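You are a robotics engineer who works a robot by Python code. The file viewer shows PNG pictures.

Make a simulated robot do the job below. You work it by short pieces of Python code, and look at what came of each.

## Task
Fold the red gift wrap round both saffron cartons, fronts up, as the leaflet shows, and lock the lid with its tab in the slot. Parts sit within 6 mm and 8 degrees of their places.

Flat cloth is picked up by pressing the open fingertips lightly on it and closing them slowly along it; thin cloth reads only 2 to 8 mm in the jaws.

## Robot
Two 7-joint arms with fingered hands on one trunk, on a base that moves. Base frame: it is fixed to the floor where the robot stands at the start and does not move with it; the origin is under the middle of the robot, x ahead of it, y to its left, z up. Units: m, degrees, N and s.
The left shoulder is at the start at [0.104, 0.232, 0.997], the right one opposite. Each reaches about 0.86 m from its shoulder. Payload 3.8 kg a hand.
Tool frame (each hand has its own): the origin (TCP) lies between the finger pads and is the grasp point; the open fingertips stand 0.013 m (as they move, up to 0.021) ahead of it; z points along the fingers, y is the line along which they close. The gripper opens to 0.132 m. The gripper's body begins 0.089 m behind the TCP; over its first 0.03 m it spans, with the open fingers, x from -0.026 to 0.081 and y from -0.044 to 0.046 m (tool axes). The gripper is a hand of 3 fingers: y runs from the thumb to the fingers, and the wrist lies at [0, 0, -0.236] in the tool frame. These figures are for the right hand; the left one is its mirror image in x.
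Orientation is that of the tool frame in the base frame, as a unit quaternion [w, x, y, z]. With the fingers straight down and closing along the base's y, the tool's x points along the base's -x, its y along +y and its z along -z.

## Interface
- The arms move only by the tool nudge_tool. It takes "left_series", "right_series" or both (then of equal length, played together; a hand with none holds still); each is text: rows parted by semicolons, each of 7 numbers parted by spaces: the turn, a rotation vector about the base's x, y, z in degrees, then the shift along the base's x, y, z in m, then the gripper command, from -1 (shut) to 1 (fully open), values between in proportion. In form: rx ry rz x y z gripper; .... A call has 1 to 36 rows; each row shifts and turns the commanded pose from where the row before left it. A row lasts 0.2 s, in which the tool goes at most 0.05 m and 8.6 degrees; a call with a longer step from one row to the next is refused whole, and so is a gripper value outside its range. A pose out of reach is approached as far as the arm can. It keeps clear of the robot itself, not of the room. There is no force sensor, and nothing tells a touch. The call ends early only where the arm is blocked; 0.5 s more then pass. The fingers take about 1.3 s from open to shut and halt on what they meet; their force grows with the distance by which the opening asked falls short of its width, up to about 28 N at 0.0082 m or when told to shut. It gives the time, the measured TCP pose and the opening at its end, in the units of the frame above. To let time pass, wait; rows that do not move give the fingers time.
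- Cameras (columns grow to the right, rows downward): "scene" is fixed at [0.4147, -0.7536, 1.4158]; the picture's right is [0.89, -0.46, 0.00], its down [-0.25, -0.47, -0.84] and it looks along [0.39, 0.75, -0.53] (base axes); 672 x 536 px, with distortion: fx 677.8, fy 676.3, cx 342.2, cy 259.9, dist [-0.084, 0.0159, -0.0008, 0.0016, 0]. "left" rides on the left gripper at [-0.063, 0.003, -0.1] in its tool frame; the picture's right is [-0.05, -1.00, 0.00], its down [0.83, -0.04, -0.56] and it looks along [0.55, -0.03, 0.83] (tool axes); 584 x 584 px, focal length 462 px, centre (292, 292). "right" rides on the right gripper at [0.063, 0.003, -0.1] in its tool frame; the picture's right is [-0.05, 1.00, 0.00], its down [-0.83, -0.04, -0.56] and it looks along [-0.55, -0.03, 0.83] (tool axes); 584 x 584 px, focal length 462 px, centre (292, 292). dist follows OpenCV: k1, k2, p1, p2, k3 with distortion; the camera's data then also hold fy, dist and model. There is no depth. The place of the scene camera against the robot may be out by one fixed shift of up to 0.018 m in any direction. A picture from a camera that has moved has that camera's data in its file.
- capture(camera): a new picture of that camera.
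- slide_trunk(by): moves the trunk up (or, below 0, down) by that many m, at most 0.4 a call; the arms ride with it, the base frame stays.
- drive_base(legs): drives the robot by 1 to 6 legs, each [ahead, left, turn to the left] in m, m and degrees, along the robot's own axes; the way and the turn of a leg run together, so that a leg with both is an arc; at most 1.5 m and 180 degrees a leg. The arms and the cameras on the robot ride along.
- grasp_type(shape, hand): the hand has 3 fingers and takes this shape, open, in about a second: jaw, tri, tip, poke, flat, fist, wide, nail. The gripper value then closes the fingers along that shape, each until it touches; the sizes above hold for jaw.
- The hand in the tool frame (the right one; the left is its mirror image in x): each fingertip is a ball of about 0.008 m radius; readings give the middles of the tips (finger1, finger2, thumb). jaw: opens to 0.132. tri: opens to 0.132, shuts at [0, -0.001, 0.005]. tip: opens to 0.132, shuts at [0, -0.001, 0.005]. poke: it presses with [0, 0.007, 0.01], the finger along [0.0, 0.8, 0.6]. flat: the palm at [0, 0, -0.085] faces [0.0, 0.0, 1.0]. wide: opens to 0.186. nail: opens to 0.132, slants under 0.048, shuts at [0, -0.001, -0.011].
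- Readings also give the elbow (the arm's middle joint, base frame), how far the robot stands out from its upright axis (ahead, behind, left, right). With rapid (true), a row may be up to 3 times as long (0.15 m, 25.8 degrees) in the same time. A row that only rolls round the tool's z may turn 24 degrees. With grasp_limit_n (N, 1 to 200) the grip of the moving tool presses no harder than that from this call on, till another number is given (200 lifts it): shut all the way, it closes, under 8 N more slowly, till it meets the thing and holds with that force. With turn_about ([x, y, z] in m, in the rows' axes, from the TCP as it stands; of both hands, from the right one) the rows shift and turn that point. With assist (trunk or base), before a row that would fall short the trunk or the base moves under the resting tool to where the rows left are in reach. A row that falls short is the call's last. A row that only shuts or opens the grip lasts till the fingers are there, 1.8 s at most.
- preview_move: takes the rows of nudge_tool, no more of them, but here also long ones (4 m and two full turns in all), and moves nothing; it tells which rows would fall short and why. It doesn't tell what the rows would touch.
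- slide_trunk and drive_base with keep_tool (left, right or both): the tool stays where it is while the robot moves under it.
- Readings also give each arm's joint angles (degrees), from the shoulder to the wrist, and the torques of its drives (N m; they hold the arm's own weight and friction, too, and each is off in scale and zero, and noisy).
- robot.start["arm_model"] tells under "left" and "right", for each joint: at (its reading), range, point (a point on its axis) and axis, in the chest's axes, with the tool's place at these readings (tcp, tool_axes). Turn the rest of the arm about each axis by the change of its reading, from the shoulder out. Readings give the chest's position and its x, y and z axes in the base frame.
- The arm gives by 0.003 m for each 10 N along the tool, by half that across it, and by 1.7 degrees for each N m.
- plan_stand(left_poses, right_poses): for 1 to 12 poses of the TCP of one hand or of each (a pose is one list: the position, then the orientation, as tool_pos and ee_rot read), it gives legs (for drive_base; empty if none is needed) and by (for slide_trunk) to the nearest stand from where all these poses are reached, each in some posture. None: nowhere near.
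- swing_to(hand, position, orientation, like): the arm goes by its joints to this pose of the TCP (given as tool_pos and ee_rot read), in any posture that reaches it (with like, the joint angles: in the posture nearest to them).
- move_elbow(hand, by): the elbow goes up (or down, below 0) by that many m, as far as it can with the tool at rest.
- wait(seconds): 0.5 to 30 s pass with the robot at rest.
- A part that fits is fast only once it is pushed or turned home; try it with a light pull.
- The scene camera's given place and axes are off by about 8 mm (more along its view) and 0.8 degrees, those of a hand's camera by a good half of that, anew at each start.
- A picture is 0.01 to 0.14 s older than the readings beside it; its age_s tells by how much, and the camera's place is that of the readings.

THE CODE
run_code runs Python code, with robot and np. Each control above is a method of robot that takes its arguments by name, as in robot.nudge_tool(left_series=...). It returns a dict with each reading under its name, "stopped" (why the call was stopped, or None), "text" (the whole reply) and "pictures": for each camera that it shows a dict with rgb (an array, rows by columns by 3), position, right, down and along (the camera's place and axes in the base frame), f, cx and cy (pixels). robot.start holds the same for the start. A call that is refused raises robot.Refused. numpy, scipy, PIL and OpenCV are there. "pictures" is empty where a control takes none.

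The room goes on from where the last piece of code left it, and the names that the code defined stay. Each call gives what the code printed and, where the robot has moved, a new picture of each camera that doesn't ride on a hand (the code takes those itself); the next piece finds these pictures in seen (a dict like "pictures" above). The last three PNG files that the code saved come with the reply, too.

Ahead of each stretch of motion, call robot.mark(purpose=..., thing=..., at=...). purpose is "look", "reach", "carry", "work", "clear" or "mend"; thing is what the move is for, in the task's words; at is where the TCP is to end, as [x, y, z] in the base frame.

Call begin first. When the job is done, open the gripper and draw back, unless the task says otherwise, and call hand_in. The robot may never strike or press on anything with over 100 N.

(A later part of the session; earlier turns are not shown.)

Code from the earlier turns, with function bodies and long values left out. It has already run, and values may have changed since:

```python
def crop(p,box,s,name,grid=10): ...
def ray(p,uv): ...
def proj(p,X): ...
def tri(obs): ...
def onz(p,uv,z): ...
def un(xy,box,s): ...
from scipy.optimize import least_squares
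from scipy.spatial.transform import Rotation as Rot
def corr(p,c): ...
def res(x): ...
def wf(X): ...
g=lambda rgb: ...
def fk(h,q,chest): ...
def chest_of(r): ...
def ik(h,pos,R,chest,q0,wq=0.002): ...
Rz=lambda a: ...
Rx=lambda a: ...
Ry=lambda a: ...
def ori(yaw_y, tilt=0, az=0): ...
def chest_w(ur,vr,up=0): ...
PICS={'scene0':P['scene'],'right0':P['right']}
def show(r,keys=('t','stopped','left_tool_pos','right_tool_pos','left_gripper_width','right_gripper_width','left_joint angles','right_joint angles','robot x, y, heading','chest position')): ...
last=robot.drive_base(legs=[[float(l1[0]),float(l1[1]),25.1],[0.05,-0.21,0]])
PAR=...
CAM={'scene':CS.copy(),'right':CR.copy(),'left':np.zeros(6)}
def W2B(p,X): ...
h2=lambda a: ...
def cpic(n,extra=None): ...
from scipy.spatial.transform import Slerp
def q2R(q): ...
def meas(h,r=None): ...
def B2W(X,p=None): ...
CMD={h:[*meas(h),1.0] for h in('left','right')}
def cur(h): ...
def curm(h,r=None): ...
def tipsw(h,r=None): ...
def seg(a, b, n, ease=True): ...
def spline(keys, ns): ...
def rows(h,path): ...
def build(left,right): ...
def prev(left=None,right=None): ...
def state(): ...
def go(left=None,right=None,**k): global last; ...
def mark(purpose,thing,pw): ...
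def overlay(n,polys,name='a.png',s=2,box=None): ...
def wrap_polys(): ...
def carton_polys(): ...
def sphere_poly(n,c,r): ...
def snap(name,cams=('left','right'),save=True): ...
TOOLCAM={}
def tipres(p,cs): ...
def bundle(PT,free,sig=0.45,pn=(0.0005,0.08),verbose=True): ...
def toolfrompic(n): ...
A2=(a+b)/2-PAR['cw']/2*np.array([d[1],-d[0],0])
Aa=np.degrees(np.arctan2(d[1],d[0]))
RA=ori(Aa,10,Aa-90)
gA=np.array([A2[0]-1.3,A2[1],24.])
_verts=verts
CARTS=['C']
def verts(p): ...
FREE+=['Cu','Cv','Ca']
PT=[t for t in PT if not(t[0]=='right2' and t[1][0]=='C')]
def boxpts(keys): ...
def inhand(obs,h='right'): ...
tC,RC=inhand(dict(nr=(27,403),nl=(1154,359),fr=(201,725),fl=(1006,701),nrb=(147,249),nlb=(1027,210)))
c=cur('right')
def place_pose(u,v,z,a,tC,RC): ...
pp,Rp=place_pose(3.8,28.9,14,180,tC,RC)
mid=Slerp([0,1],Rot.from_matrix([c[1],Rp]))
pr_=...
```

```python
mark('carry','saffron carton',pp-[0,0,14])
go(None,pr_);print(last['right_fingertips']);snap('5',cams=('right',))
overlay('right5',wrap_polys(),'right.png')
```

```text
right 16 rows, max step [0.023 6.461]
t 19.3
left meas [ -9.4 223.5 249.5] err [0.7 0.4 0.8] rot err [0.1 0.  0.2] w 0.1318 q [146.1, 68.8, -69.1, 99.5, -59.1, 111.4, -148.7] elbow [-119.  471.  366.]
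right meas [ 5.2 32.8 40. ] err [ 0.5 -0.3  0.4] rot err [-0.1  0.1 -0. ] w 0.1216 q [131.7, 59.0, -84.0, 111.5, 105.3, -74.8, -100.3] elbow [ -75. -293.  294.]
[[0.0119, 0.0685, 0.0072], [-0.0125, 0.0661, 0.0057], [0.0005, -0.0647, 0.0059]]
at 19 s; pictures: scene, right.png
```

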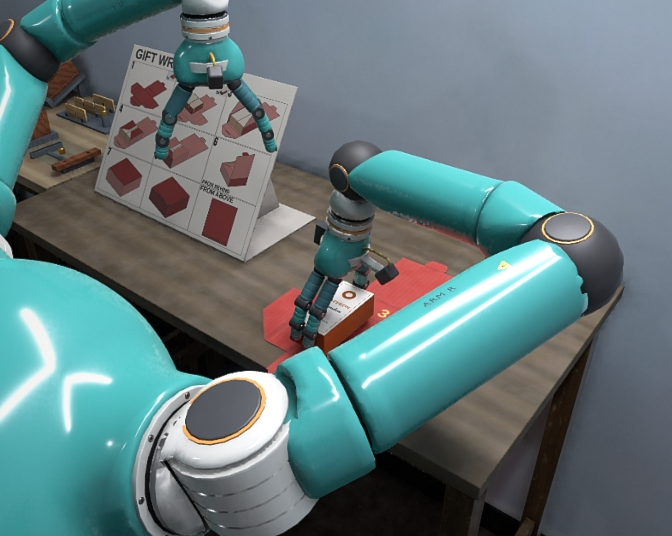

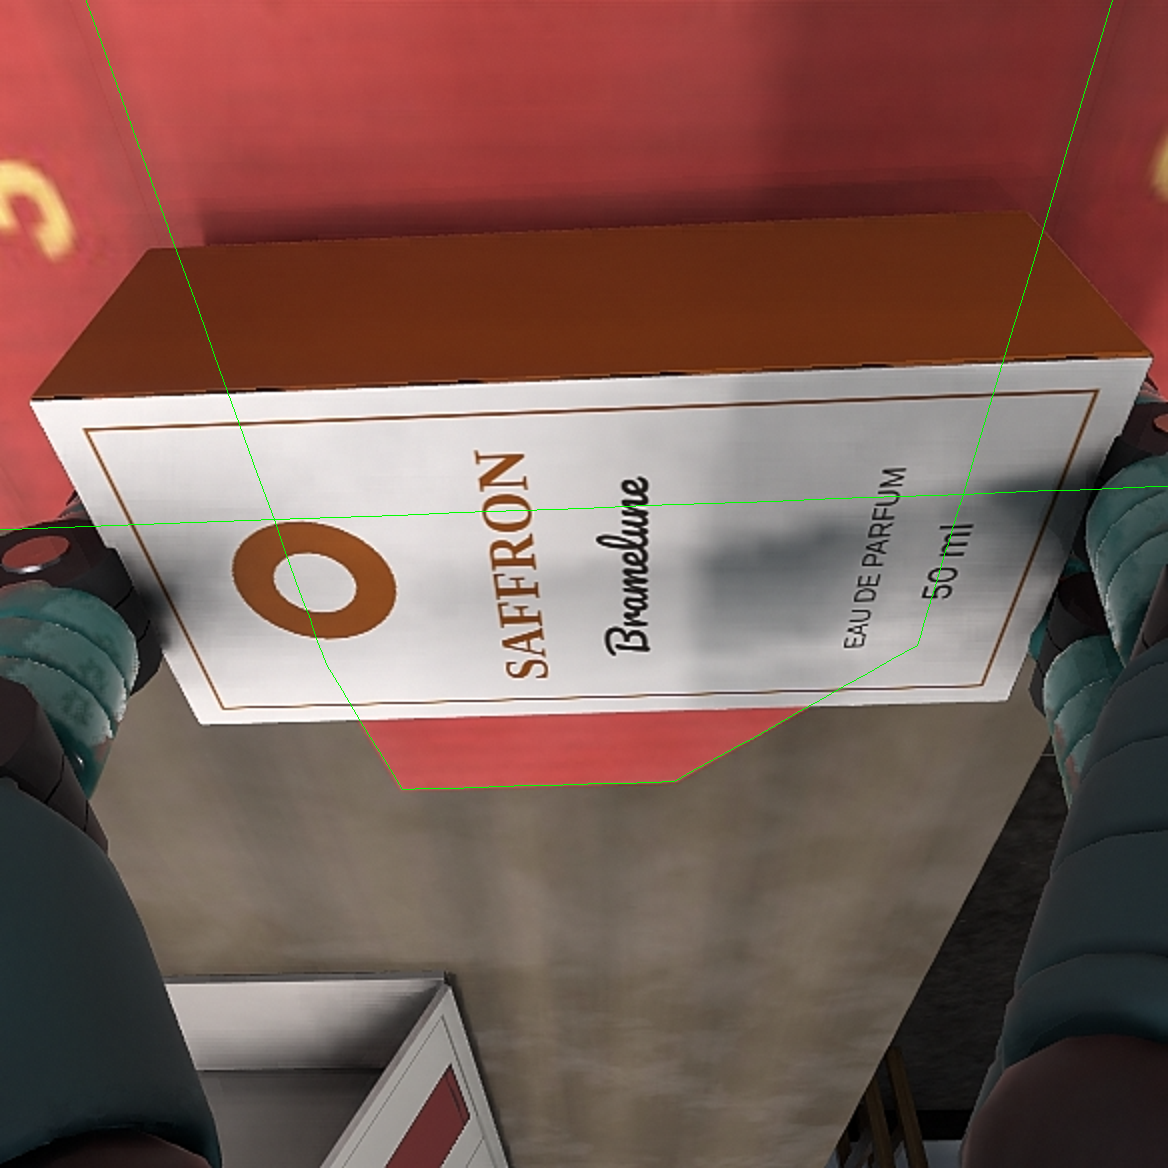

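```python
c=cur('right');pd=pp-[0,0,14.9]
mark('carry','saffron carton',pd)
go(None,seg(c,(pd,Rp,c[2]),3))
mark('clear','saffron carton',pd+[0,0,50])
go(None,[(pd,Rp,1.0)])
snap('6',cams=('right',),save=False)
Ba=PAR['Ba'];RB=ori(Ba,20,Ba-90)
gB=np.array([PAR['Bu'],PAR['Bv'],24.5])-Rz(Ba-90)@np.array([2.5,0,0])
mid=Slerp([0,1],Rot.from_matrix([Rp,RB]))
preB=gB-RB[:,2]*55
pr_=spline([cur('right'),(pd+[0,-3,48],Rp,1),((pd+preB)/2+[0,0,45],mid(0.5).as_matrix(),1),(preB,RB,1)],[3,8,8])
r=prev(None,pr_)
if 'every row' in r['text']:
    mark('reach','second saffron carton',gB)
    go(None,pr_);snap('7',cams=('right',));overlay('right7',carton_polys()[2:]+wrap_polys(),'right.png')
```

```text
right 3 rows, max step [0.006 0.   ]
t 20.1
left meas [ -9.6 223.6 249.7] err [0.6 0.5 1. ] rot err [0.1 0.  0.2] w 0.1318 q [146.1, 68.8, -69.1, 99.5, -59.1, 111.4, -148.7] elbow [-119.  471.  366.]
right meas [ 5.5 32.3 24.1] err [ 0.8 -0.8 -0.6] rot err [-0.1  0.1 -0.1] w 0.1215 q [130.2, 58.9, -84.5, 112.1, 103.5, -73.5, -99.8] elbow [ -70. -295.  287.]
right 1 rows, max step [0. 0.]
t 21.3
left meas [ -9.6 223.5 249.7] err [0.5 0.4 1. ] rot err [0.1 0.  0.2] w 0.1318 q [146.1, 68.8, -69.1, 99.5, -59.1, 111.4, -148.7] elbow [-119.  471.  366.]
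right meas [ 4.4 32.9 25.7] err [-0.3 -0.2  1. ] rot err [-0.3  0.1 -0.1] w 0.1308 q [130.1, 58.8, -84.5, 112.1, 103.5, -73.6, -99.7] elbow [ -73. -297.  287.]
right 19 rows, max step [0.025 6.506]
every row is in reach
right fingertips at the last pose, as now bent (base frame): [[1.055, -0.035, 0.848], [1.078, -0.031, 0.856], [1.094, -0.172, 0.852]]
right 19 rows, max step [0.025 6.506]
t 25.8
left meas [ -9.7 223.5 249.7] err [0.5 0.3 1. ] rot err [0.1 0.  0.2] w 0.1318 q [146.6, 68.7, -69.0, 99.1, -58.9, 111.9, -148.7] elbow [-123.  472.  361.]
right meas [ 265.8 -130.5   75.3] err [ 0.4  0.6 -0.9] rot err [-0.2  0.2 -0.2] w 0.1315 q [135.5, 54.5, -95.6, 65.1, 93.9, -75.5, -36.6] elbow [ -67. -269.  298.]
at 26 s; pictures: scene, right.png
```

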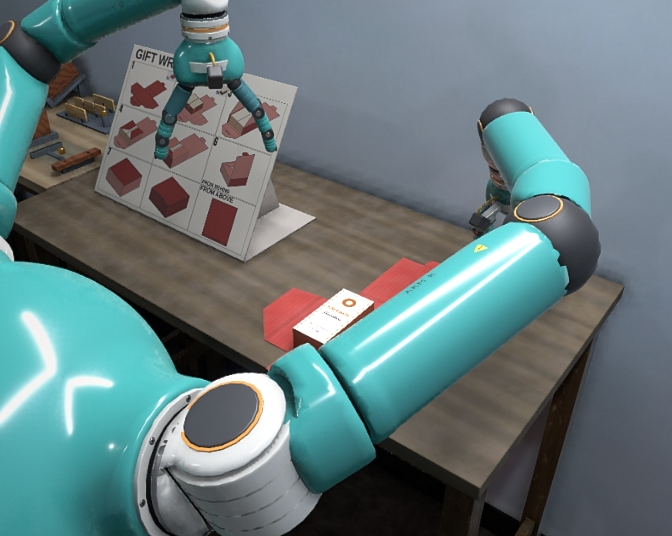

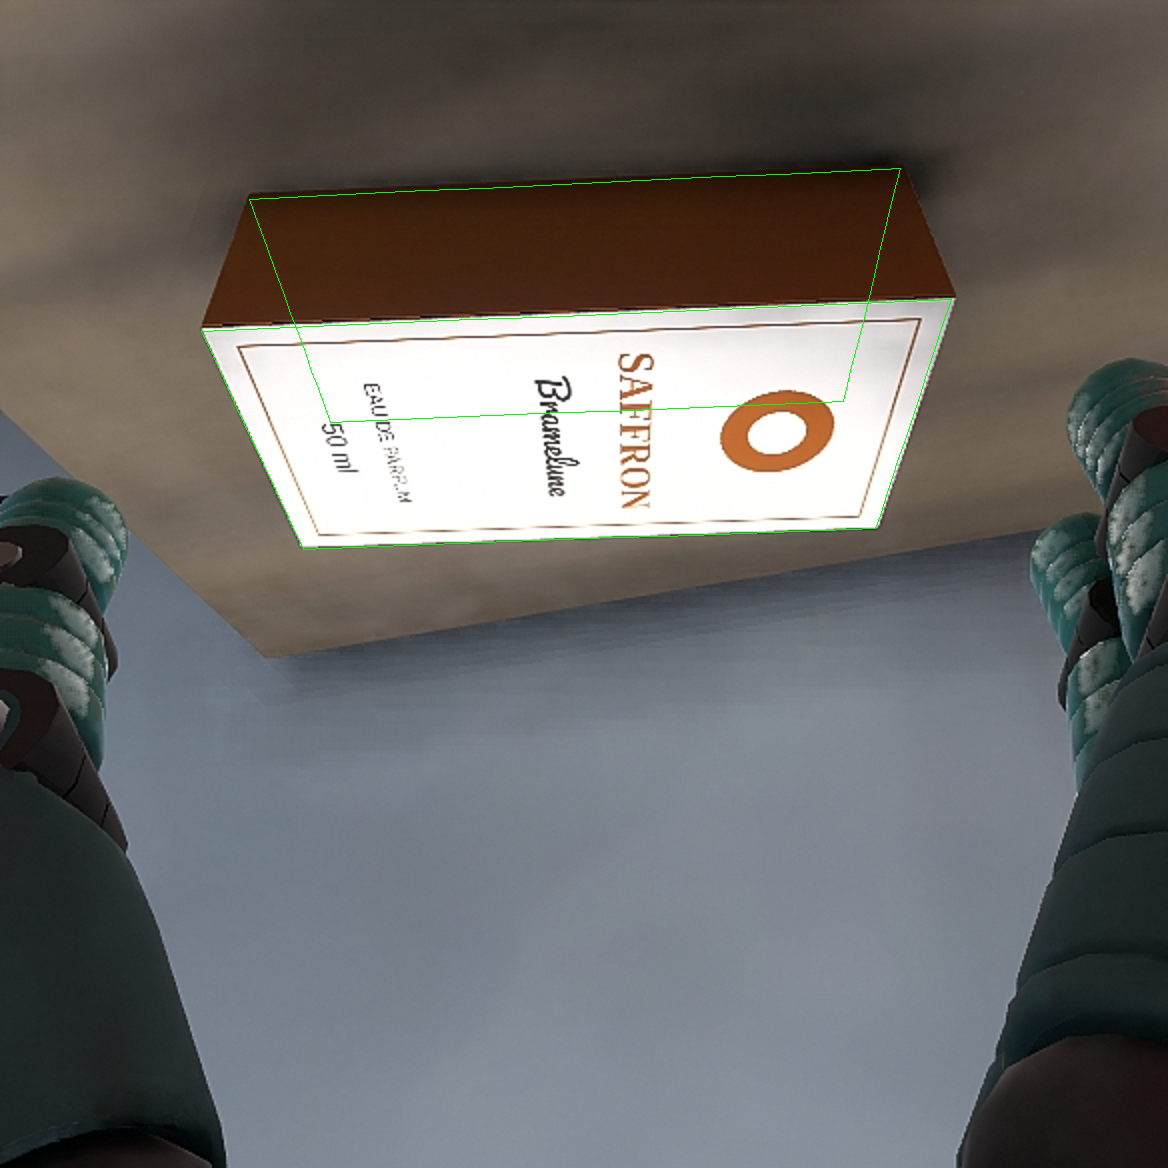

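```python
for k,a in dict(B_nr=(201,328),B_nl=(956,297),B_fr=(302,548),B_fl=(879,528),B_nrb=(249,194),B_nlb=(902,166)).items(): PT.append(('right7',k,h2(a)))
PT+=[('right5','LtB',h2((402,790))),('right5','LtF',h2((675,781)))]
mark('reach','second saffron carton',gB)
go(None,seg(cur('right'),(gB,RB,1),5)+[(gB,RB,0.55)],grasp_limit_n=12)
print(last['right_fingertips']);snap('8',cams=('right',))
overlay('right6',wrap_polys(),'a.png')
```

```text
right 6 rows, max step [0.014 0.   ]
t 28.1
left meas [ -9.5 223.6 249.6] err [0.7 0.4 0.9] rot err [0.1 0.  0.2] w 0.1318 q [146.6, 68.7, -69.0, 99.1, -58.9, 111.9, -148.7] elbow [-120.  472.  361.]
right meas [ 282.8 -135.6   22.9] err [-0.9  0.  -1.6] rot err [-0.1  0.1  0. ] w 0.1173 q [129.8, 51.8, -95.1, 60.6, 91.9, -71.0, -38.3] elbow [ -56. -260.  271.]
[[0.0121, 0.0652, 0.0055], [-0.0117, 0.0641, 0.0059], [-0.0001, -0.0675, 0.0047]]
at 28 s; pictures: scene, right.png, a.png
```

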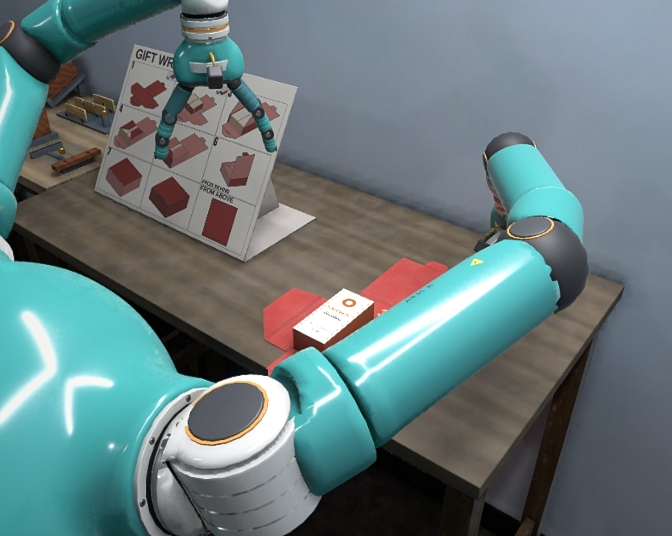

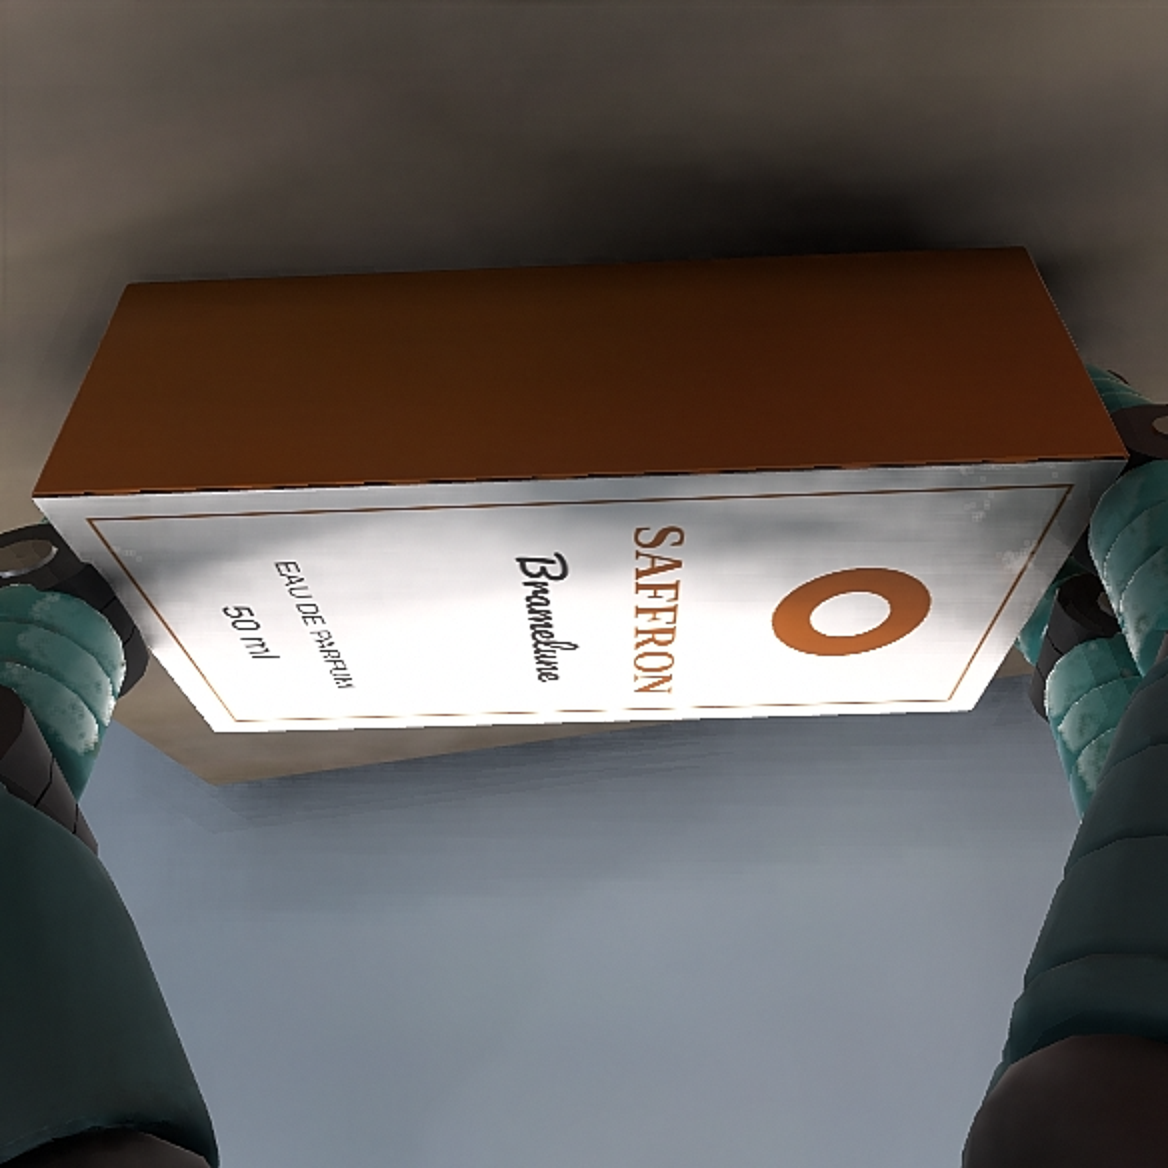

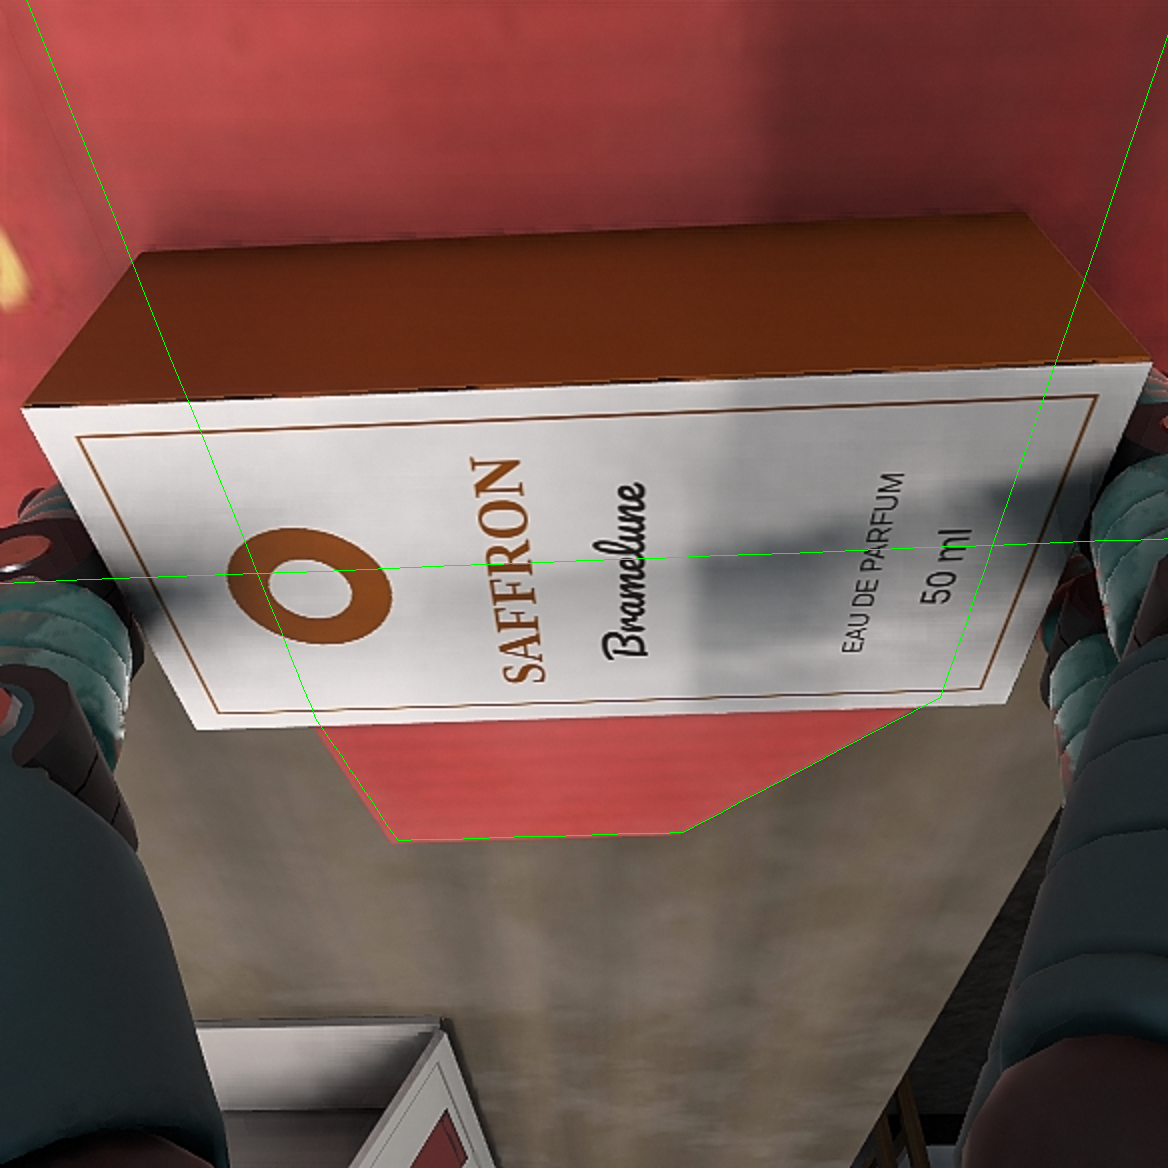

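```python
t6,R6=inhand(dict(nr=(21,408),nl=(1152,362),fr=(197,730),fl=(1005,703),nrb=(141,253),nlb=(1025,212)))
tp6,tR6=toolfrompic('right6');print('first',tp6+tR6@t6,Rot.from_matrix(tR6@R6).as_euler('xyz',degrees=True))
tC,RC=inhand(dict(nr=(33,497),nl=(1129,459),fr=(215,732),fl=(973,709),nrb=(127,284),nlb=(1025,246)))
c=cur('right');print(tC,'carton now',c[0]+c[1]@tC,Rot.from_matrix(c[1]@RC).as_euler('xyz',degrees=True))
pp,Rp=place_pose(3.8,-35,12,0,tC,RC)
mid=Slerp([0,1],Rot.from_matrix([c[1],Rp]))
pr_=spline([c,(c[0]+[-8,1,26],mid(0.03).as_matrix(),c[2]),(np.array([120,-85,68.]),mid(0.68).as_matrix(),c[2]),(pp+[18,-10,10],mid(0.98).as_matrix(),c[2]),(pp,Rp,c[2])],[3,8,5,2])
print(pp);r=prev(None,pr_)
# clearance of carried carton from the first one
X=boxpts(['nl','nr','fr','fl'])
for p_,R_,_ in pr_:
    Y=(X@RC.T+tC)@R_.T+p_;m=Y[:,0]<75
    print(np.round(Y[m][:,1].max(),1) if m.any() else None,end=' ')
```

```text
pnp rms 0.24730889462141317
first [ 4.6801 28.1438  0.8989] [  0.2126   0.1296 179.7481]
pnp rms 0.49340835164647656
[ 6.6928 -0.5428 24.1125] carton now [ 285.4566 -136.6247   -0.4474] [ 0.0982  0.0757 75.9965]
[  4.3013 -32.9971  36.9447]
right 18 rows, max step [0.026 6.175]
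every row is in reach
right fingertips at the last pose, as now bent (base frame): [[0.855, -0.088, 0.808], [0.864, -0.109, 0.817], [0.74, -0.154, 0.813]]
None None None None None None None None None None -85.9 -72.7 -58.5 -44.2 -30.7 -18.7 -10.9 -7.1
at 28 s; pictures: scene
```

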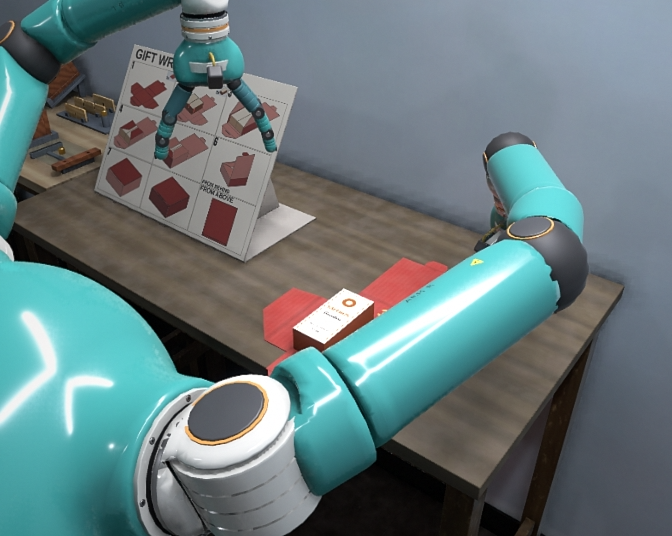

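```python
mark('carry','second saffron carton',pp+[0,6,-12])
go(None,pr_);snap('9',cams=('right',))
overlay('right9',wrap_polys(),'right.png')
```

```text
right 18 rows, max step [0.026 6.175]
t 32.2
left meas [ -9.5 223.5 249.6] err [0.7 0.3 0.9] rot err [0.1 0.  0.2] w 0.1318 q [146.0, 68.8, -69.2, 99.6, -59.1, 111.3, -148.7] elbow [-116.  472.  366.]
right meas [  5.4 -33.4  37.4] err [ 1.1 -0.4  0.5] rot err [ 0.1  0.  -0.1] w 0.117 q [143.5, 48.9, -99.8, 106.2, 106.8, -92.1, 81.4] elbow [ -71. -229.  342.]
at 32 s; pictures: scene, right.png
```

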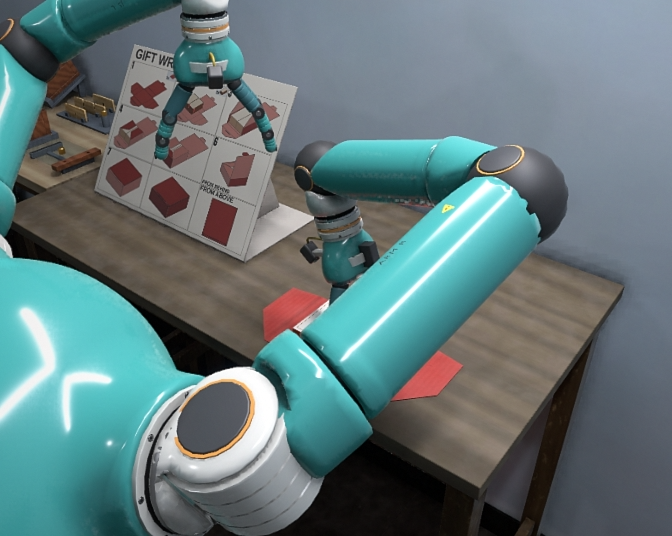

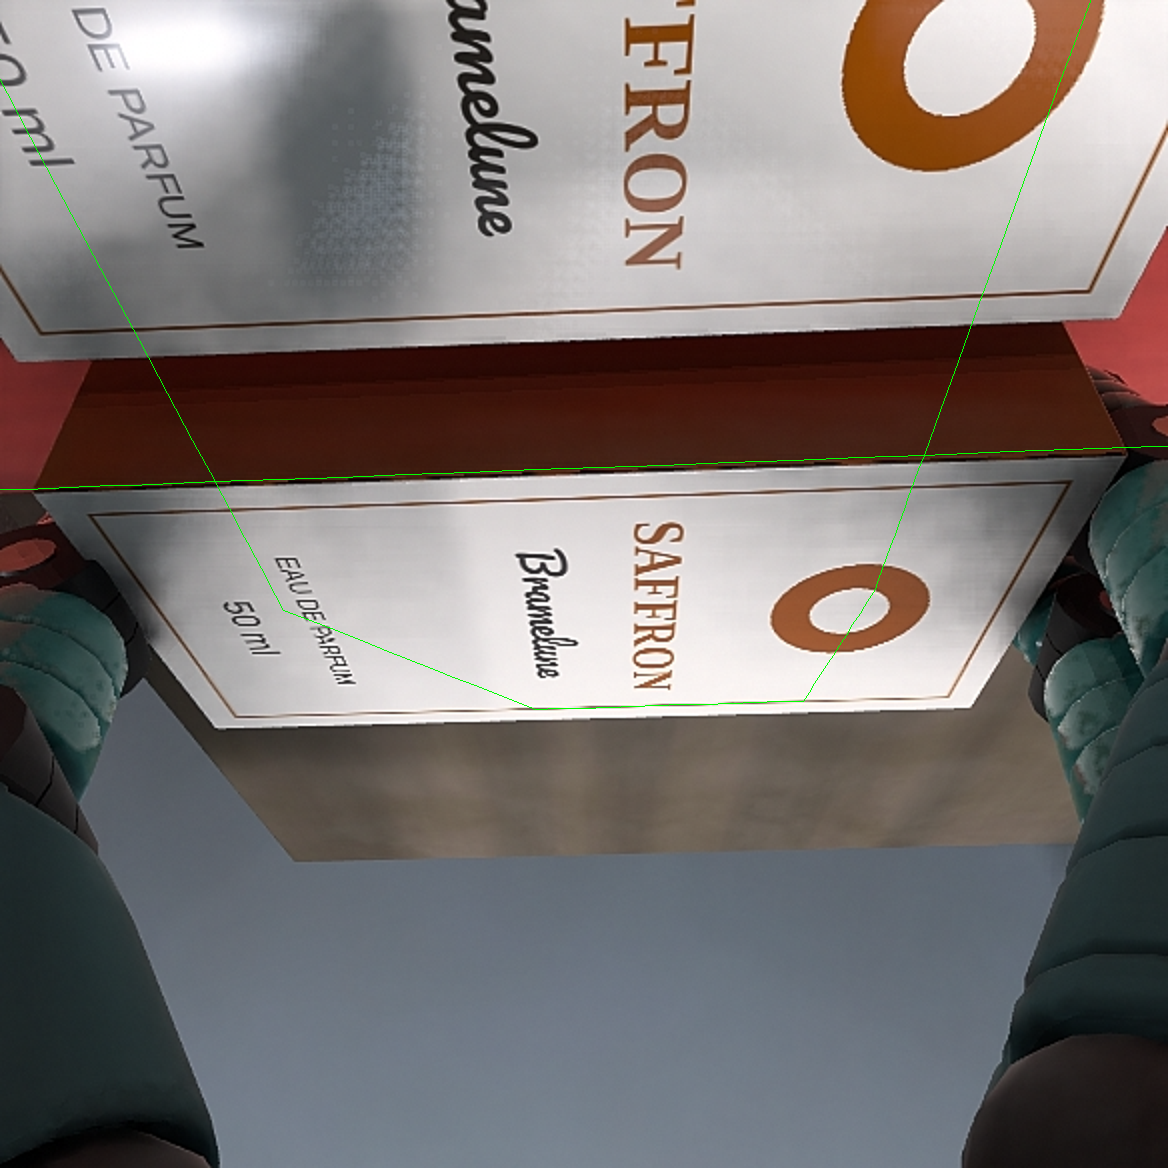

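```python
p=cpic('right9')
a1=[B2W(onz(p,h2(a),(PAR['z']+37.4)/1000)) for a in[(18,362),(1118,318)]];print('first inner edge',a1)
t9,R9=inhand(dict(nr=(35,492),nl=(1127,455),fr=(217,729),fl=(971,707)))
tp9,tR9=toolfrompic('right9');ce=tp9+tR9@t9;print('second',ce,Rot.from_matrix(tR9@R9).as_euler('xyz',degrees=True),tp9)
top=(boxpts(['nr','nl'])@R9.T+t9)@tR9.T+tp9;print(top)
for a in[(0,490),(1168,447)]:print(B2W(onz(p,h2(a),PAR['z']/1000)))
gap=np.mean([a[1] for a in a1])-top[:,1].mean();du=np.mean([a[0] for a in a1])-top[:,0].mean();print(gap,du)
```

```text
first inner edge [array([-57.3122,  -0.3611,  37.4   ]), array([62.6297, -0.5429, 37.4   ])]
pnp rms 0.19976030493420016
second [  3.6062 -36.2337  12.3959] [-0.036  -0.0867 -0.1857] [  4.0303 -34.0515  37.9192]
[[-55.3127  -8.15    49.7295]
 [ 62.5926  -8.5322  49.908 ]]
[-106.5529  -60.203     0.    ]
[109.929  -60.5219   0.    ]
7.889080349155478 -0.9812272471954273
at 32 s; pictures: none, as the robot has not moved
```

```python
c=cur('right');pd=pp+[0,7.2,-12.1]
mark('carry','second saffron carton',pd)
go(None,spline([c,(pp+[0,6.4,-6],Rp,c[2]),(pd,Rp,c[2])],[2,2]))
mark('clear','second saffron carton',pd+[0,0,100])
go(None,[(pd,Rp,1.0)])
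snap('10',cams=('right',),save=False)
last=robot.slide_trunk(by=0.10,keep_tool='left')
show(last,('stopped','chest position','chest axes','trunk travel left (down, up)'));state()
snap('11',cams=('right',));overlay('right11',wrap_polys(),'right.png')
print(toolfrompic('right11')[0])
```

```text
right 4 rows, max step [0.005 0.   ]
t 33.3
left meas [ -9.5 223.6 249.7] err [0.7 0.4 1. ] rot err [0.1 0.  0.2] w 0.1318 q [146.0, 68.8, -69.2, 99.6, -59.1, 111.3, -148.7] elbow [-116.  472.  366.]
right meas [  4.  -24.8  26.4] err [-0.3  1.   1.6] rot err [ 0.2  0.  -0.1] w 0.1169 q [142.4, 47.4, -100.0, 105.6, 106.0, -91.2, 82.1] elbow [ -67. -225.  332.]
right 1 rows, max step [0. 0.]
t 34.4
left meas [ -9.5 223.6 249.6] err [0.7 0.4 0.9] rot err [0.1 0.  0.2] w 0.1318 q [146.0, 68.8, -69.2, 99.6, -59.1, 111.3, -148.7] elbow [-116.  472.  366.]
right meas [  3.1 -25.6  26.3] err [-1.2  0.2  1.5] rot err [ 0.2  0.  -0.1] w 0.1321 q [142.4, 47.4, -100.0, 105.7, 105.9, -91.2, 82.3] elbow [ -67. -225.  332.]
stopped None
chest position [0.3703, -0.2081, 1.0805]
chest axes [[0.8151, 0.3747, -0.4418], [-0.4176, 0.9086, 0.0001], [0.4015, 0.1844, 0.8971]]
trunk travel left (down, up) [-0.382, 0.1]
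left meas [-10.5 223.3 249.4] err [-0.4  0.2  0.7] rot err [0.1 0.  0.2] w 0.1318 q [131.2, 69.8, -75.5, 108.0, -65.3, 98.0, -150.1] elbow [-137.  491.  433.]
right meas [  4.6 -26.5 124.4] err [ 0.2 -0.7 99.6] rot err [-0.1  0.1 -0.1] w 0.1321 q [116.2, 43.9, -74.3, 101.1, 93.4, -110.3, 81.9] elbow [ -64. -236.  341.]
[  4.0239 -26.9973 125.6605]
at 37 s; pictures: scene, right.png
```

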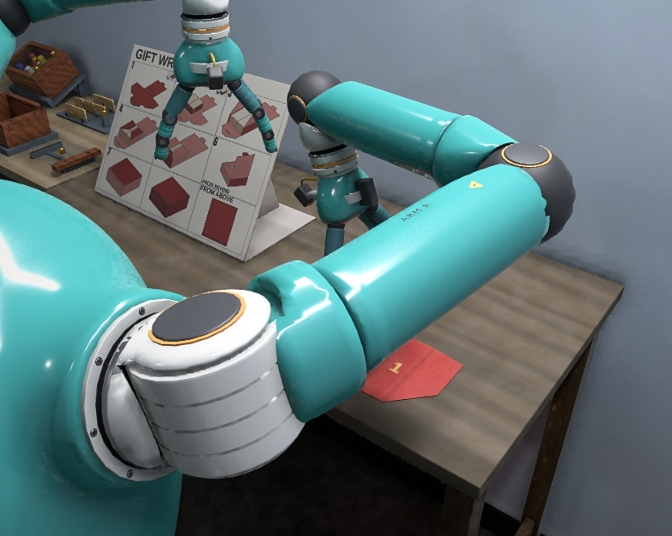

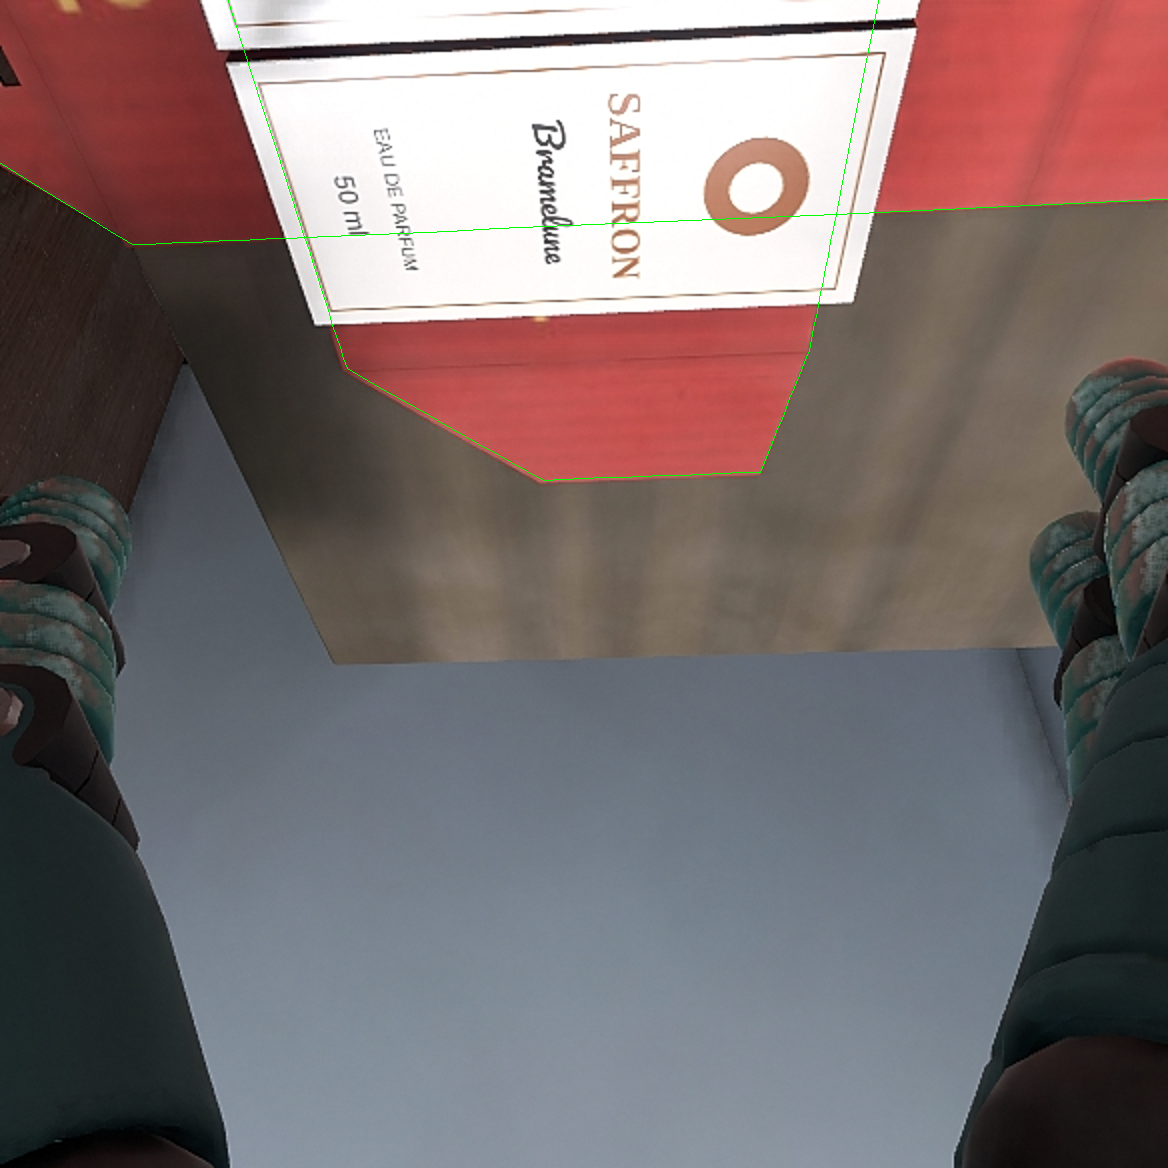

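```python
CMD['right'][0]=CMD['right'][0]+np.array([0,0,0.1])
p=cpic('right11')
for a in[(226,63),(916,28),(315,325),(853,302),(216,50),(916,19)]:print(np.round(B2W(onz(p,h2(a),(PAR['z']+37.6)/1000)),1))
for a in[(539,483),(762,473),(345,372),(133,244)]:print(np.round(B2W(onz(p,h2(a),(PAR['z'])/1000)),1))
def chw():
    cp,cR=chest_of(last);return B2W(cp)/1000,Rz(PAR['yaw']).T@cR
def iktest(L):
    for h,n,p,R in L:
        q,e,er,el=ik(h,np.array(p)/1000,R,chw(),np.array(last[h+'_joint angles']),wq=0.01)
        print(h,n,np.round(q),round(e,1),round(er,1),np.round(el*1000))
print(chw()[0])
iktest([('left','hold-90',[0,30,45],ori(-90,30,-90)),('left','hold-60',[0,30,45],ori(-60,30,-80)),('left','hold-45',[0,30,45],ori(-45,30,-70)),
('left','sc90',[20,130,15],ori(-90,15,-90)),('left','sc90b',[20,130,25],ori(-90,35,-90)),('left','sc45',[-10,125,15],ori(-45,15,-45)),
('right','sc',[20,-130,15],ori(90,15,90)),('right','sc',[20,-130,25],ori(90,35,90)),('right','over',[20,-10,60],ori(90,25,90)),
('right','front',[-130,0,0],ori(0,15,0)),('right','front',[-130,0,0],ori(45,25,45)),('right','front',[-130,0,0],ori(90,30,90)),('left','front',[-130,0,0],ori(0,15,0)),('left','front',[-130,0,0],ori(-45,25,-45)),
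('right','tab',[240,0,10],ori(0,0,0)),('right','tab',[240,0,10],ori(180,0,0)),('right','lid',[200,-40,15],ori(90,15,90))])
```

```text
[-56.3  -1.8  37.6]
[62.3 -1.6 37.6]
[-56.4 -57.7  37.6]
[ 62.5 -57.5  37.6]
[-57.2   0.4  37.6]
[62.  -0.2 37.6]
[ -14.9 -153.6    0. ]
[  58.1 -152.7    0. ]
[ -66.6 -103.6    0. ]
[-108.9  -60.     0. ]
[-0.4207  0.0725  0.2995]
left hold-90 [ 139.   46. -123.  115.  -90.   17. -171.] 6.8 6.6 [-83. 368. 441.]
left hold-60 [ 104.   52.  -78.  113.  -98.   53. -154.] 0.0 0.0 [-77. 438. 289.]
left hold-45 [ 102.   51.  -76.  117. -108.   57. -133.] 0.0 0.0 [-77. 436. 280.]
left sc90 [ 149.   41. -143.  117.  -90.   13. -171.] 10.4 10.2 [-100.  339.  485.]
left sc90b [ 144.   51. -146.  109. -163.  -19. -108.] 0.3 0.2 [-99. 398. 458.]
left sc45 [ 105.   57.  -83.  122. -107.   69. -133.] 0.0 0.0 [-87. 459. 303.]
right sc [ 87.  76. -65. 111.  94. -70. -37.] 0.0 0.0 [-173. -416.  284.]
right sc [ 61.  74. -35. 106. 105. -69. -54.] 0.0 0.0 [-223. -440.  221.]
right over [ 88.  63. -56. 111.  94. -72. -26.] 0.0 0.0 [-129. -368.  255.]
right front [ 96.  46. -79. 142.  60. -97. 116.] 0.0 0.0 [ -81. -278.  235.]
right front [  47.   30.  -31.  143.   41. -114.   27.] 14.2 4.8 [-239. -281.   25.]
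right front [ 88.  73. -79. 140.  73. -48.  -2.] 0.0 0.0 [-164. -407.  274.]
left front [ 110.   21.  -85.  119. -113.   92.  -56.] 0.0 0.0 [-54. 263. 268.]
left front [ 100.   31.  -83.  132. -132.   84. -100.] 0.0 0.0 [-59. 334. 228.]
right tab [113.  14. -83.  11.  97. -81.  20.] 5.7 2.6 [-64. -80. 276.]
right tab [ 113.   14.  -83.   11.   97.  -81. -159.] 5.7 2.6 [-64. -80. 276.]
right lid [101.  40. -65.  53.  93. -80. -58.] 0.0 0.0 [ -65. -240.  257.]
at 37 s; pictures: none, as the robot has not moved
```

```python
mark('reach','gift wrap flap 1 (right)',[22,-137,38])
last=robot.grasp_type(shape='nail',hand='right')
last=robot.grasp_type(shape='nail',hand='left')
print(last['right_fingertips'],last['left_fingertips'])
RLh=ori(-55,30,-75);RS=ori(90,15,90)
pr_=spline([cur('right'),(np.array([14,-105,95.]),Slerp([0,1],Rot.from_matrix([cur('right')[1],RS]))(0.6).as_matrix(),0.0),(np.array([22,-137,36.]),RS,-0.39)],[9,7])
pl_=seg(cur('left'),(np.array([0,32,62.]),RLh,-1),16)
r=prev(pl_,pr_)
if 'every row' in r['text']:
    go(pl_,pr_,grasp_limit_n=8);print(last['right_fingertips'],last['left_fingertips']);print(tipsw('right'),tipsw('left'));snap('12')
```

```text
[[0.0128, 0.0742, 0.0059], [-0.0117, 0.0729, 0.0046], [0.0003, -0.0745, 0.005]] [[-0.0119, 0.0742, 0.0049], [0.0119, 0.0742, 0.0047], [-0.0002, -0.0753, 0.0035]]
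left 16 rows, max step [0.021 2.604]
right 16 rows, max step [0.011 6.332]
every row is in reach
left fingertips at the last pose, as now bent (base frame): [[0.822, -0.108, 0.877], [0.835, -0.088, 0.873], [0.711, -0.038, 0.806]]
right fingertips at the last pose, as now bent (base frame): [[0.818, -0.15, 0.831], [0.84, -0.14, 0.831], [0.89, -0.276, 0.793]]
left 16 rows, max step [0.021 2.604]
right 16 rows, max step [0.011 6.332]
t 42.1
left meas [ 0.2 32.3 62.9] err [0.2 0.3 0.9] rot err [-0.  -0.1  0.1] w 0.0009 q [106.6, 53.3, -78.8, 115.7, -99.8, 53.8, -145.6] elbow [-78. 440. 305.]
right meas [  22.1 -137.9   36.2] err [ 0.1 -0.9  0.2] rot err [0.2 0.  0.2] w 0.0408 q [94.3, 79.0, -72.0, 110.3, 99.8, -68.5, -39.6] elbow [-176. -419.  314.]
[[0.0122, 0.0277, -0.0112], [-0.0128, 0.028, -0.0111], [-0.0005, -0.0314, -0.011]] [[-0.0128, 0.0073, -0.0119], [0.0113, 0.0067, -0.0113], [-0.0005, -0.0109, -0.0112]]
[[   9.8389 -114.1286   54.306 ]
 [  34.8378 -113.7385   54.2792]
 [  22.7027 -171.0702   38.6115]] [[-8.0065 26.1926 78.8436]
 [11.7489 39.1264 73.9476]
 [-7.5711 45.0598 67.5804]]
at 42 s; pictures: scene, left.png, right.png
```

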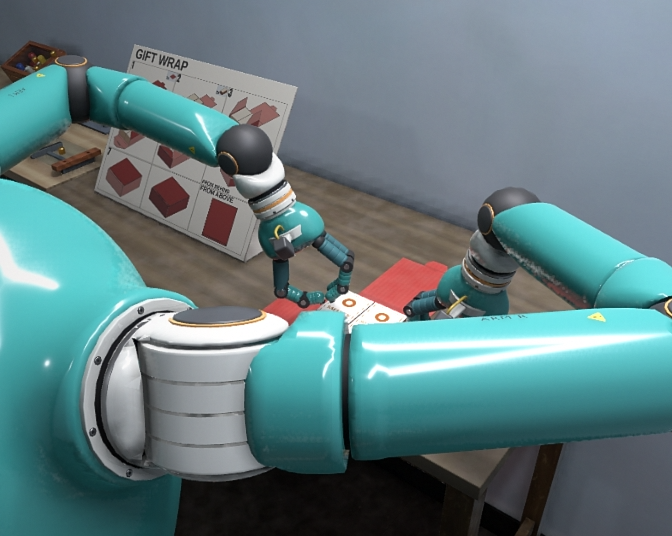

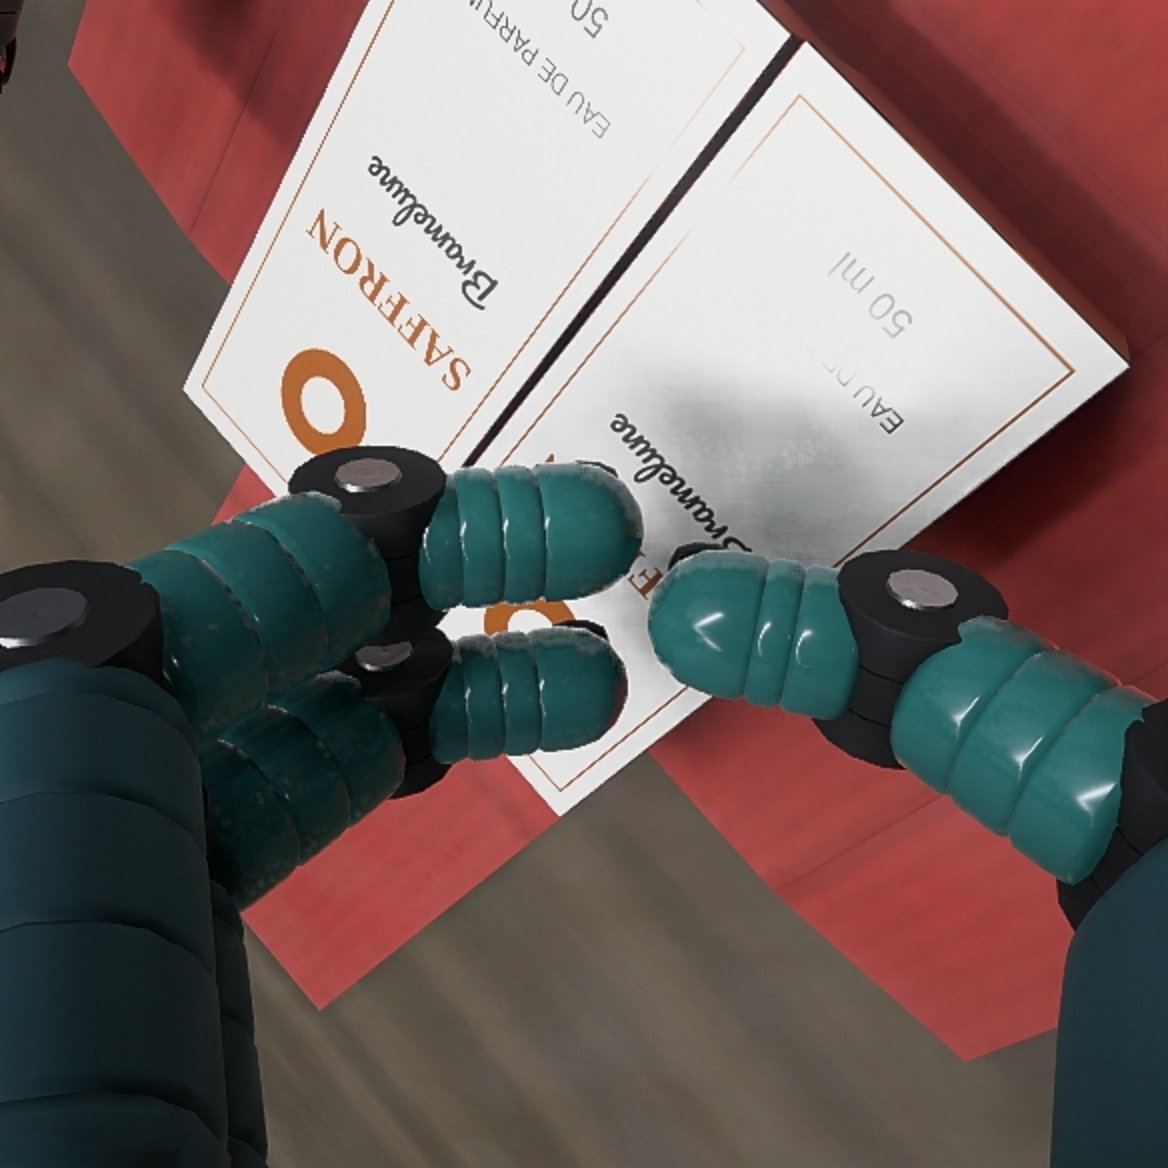

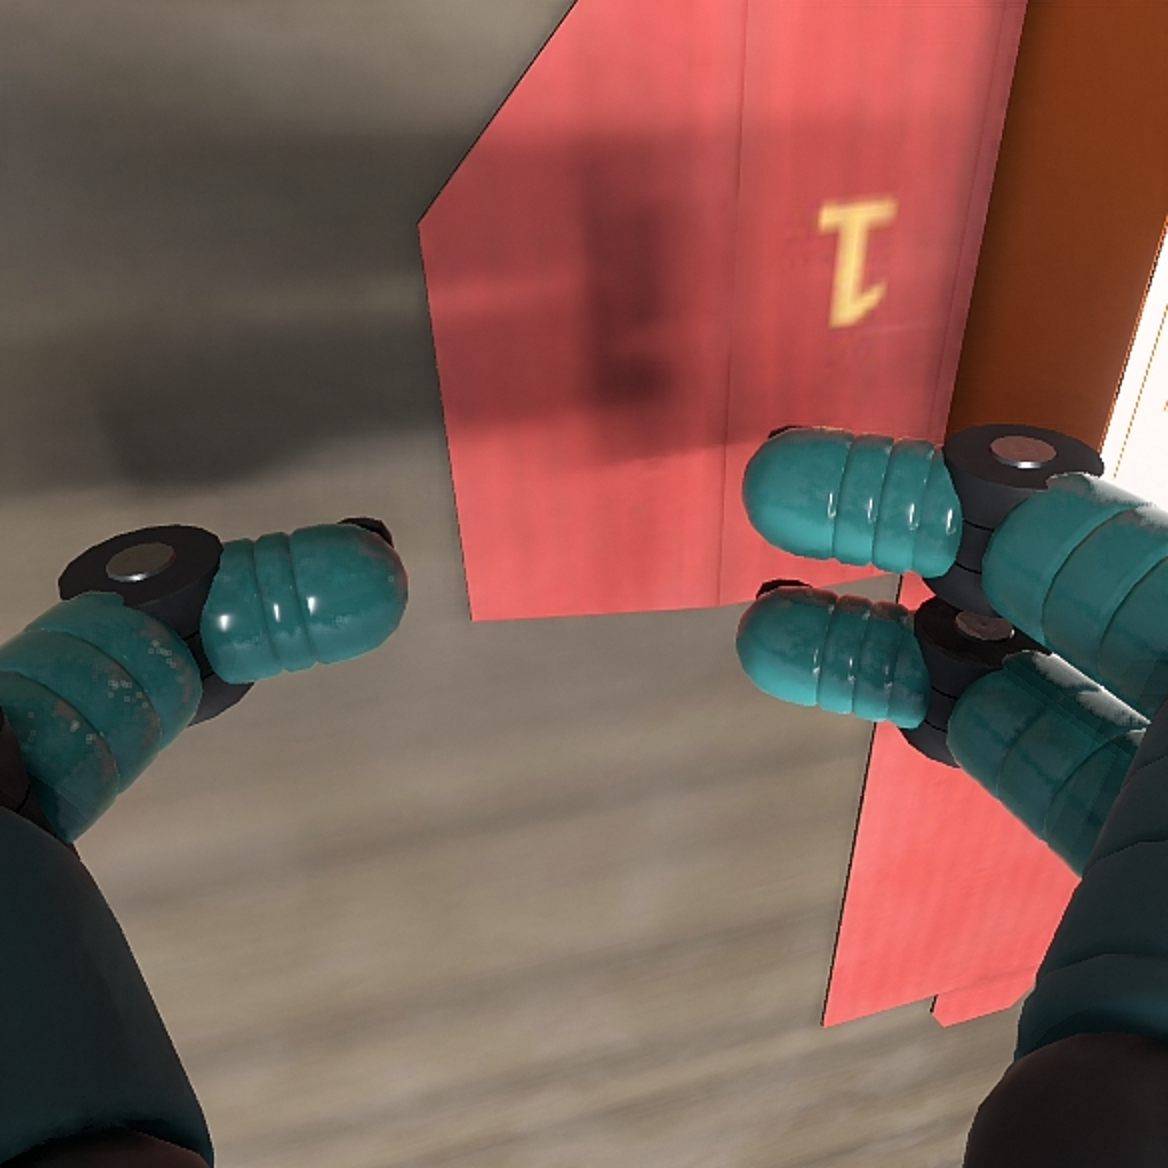

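```python
def ontoolx(h,uv,x):
    q=corr(TOOLCAM[h],CAM[h]);o,d=ray(q,uv);o=o*1000;return o+d*(x-o[0])/d[0]
for x in(7.5,8.5):
    print('thumb pin',ontoolx('right',h2((140,561)),x),'f1 pin',ontoolx('right',h2((1022,450)),12+x),'f2',ontoolx('right',h2((984,625)),-12+x))
    print('L thumb pin',ontoolx('left',h2((921,588)),-x),'f1',ontoolx('left',h2((367,472)),-12-x),'f1 mid',ontoolx('left',h2((35,613)),-13-x))
for x in(0,3,5,6): print('nail corner',x,ontoolx('right',h2((383,521)),x),ontoolx('right',h2((392,540)),x))
for x in (0,): print('ball front',ontoolx('right',h2((408,585)),0),ontoolx('right',h2((742,487)),12))
crop(g(seen['scene']['rgb']),(255,215,375,325),10,'a.png',0)
crop(g(PICS['right12']['rgb']),(150,240,220,310),14,'b.png',0)
crop(g(PICS['left12']['rgb']),(260,215,390,335),9,'c.png',0)
```

```text
thumb pin [  7.5    -54.1502 -14.098 ] f1 pin [ 19.5     48.6678 -17.1356] f2 [ -4.5     49.3344 -16.8773]
L thumb pin [ -7.5    -33.8567 -12.9201] f1 [-19.5     28.4198 -13.3538] f1 mid [-20.5     48.8148 -41.7321]
thumb pin [  8.5    -53.1658 -15.7319] f1 pin [ 20.5     47.6829 -19.128 ] f2 [ -3.5     48.6767 -18.1924]
L thumb pin [ -8.5    -33.1391 -14.4511] f1 [-20.5     27.9574 -15.2792] f1 mid [-21.5     47.8833 -43.0628]
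nail corner 0 [  0.     -29.3647   6.8175] [  0.     -27.0821   1.3492]
nail corner 3 [  3.     -27.8801   1.5203] [  3.     -25.7017  -3.6984]
nail corner 5 [  5.     -26.8904  -2.0112] [  5.     -24.7815  -7.0634]
nail corner 6 [  6.     -26.3956  -3.777 ] [  6.     -24.3213  -8.7459]
ball front [  0.     -22.9534 -10.1724] [12.     19.6373 -9.2632]
at 42 s; pictures: a.png, b.png, c.png
```

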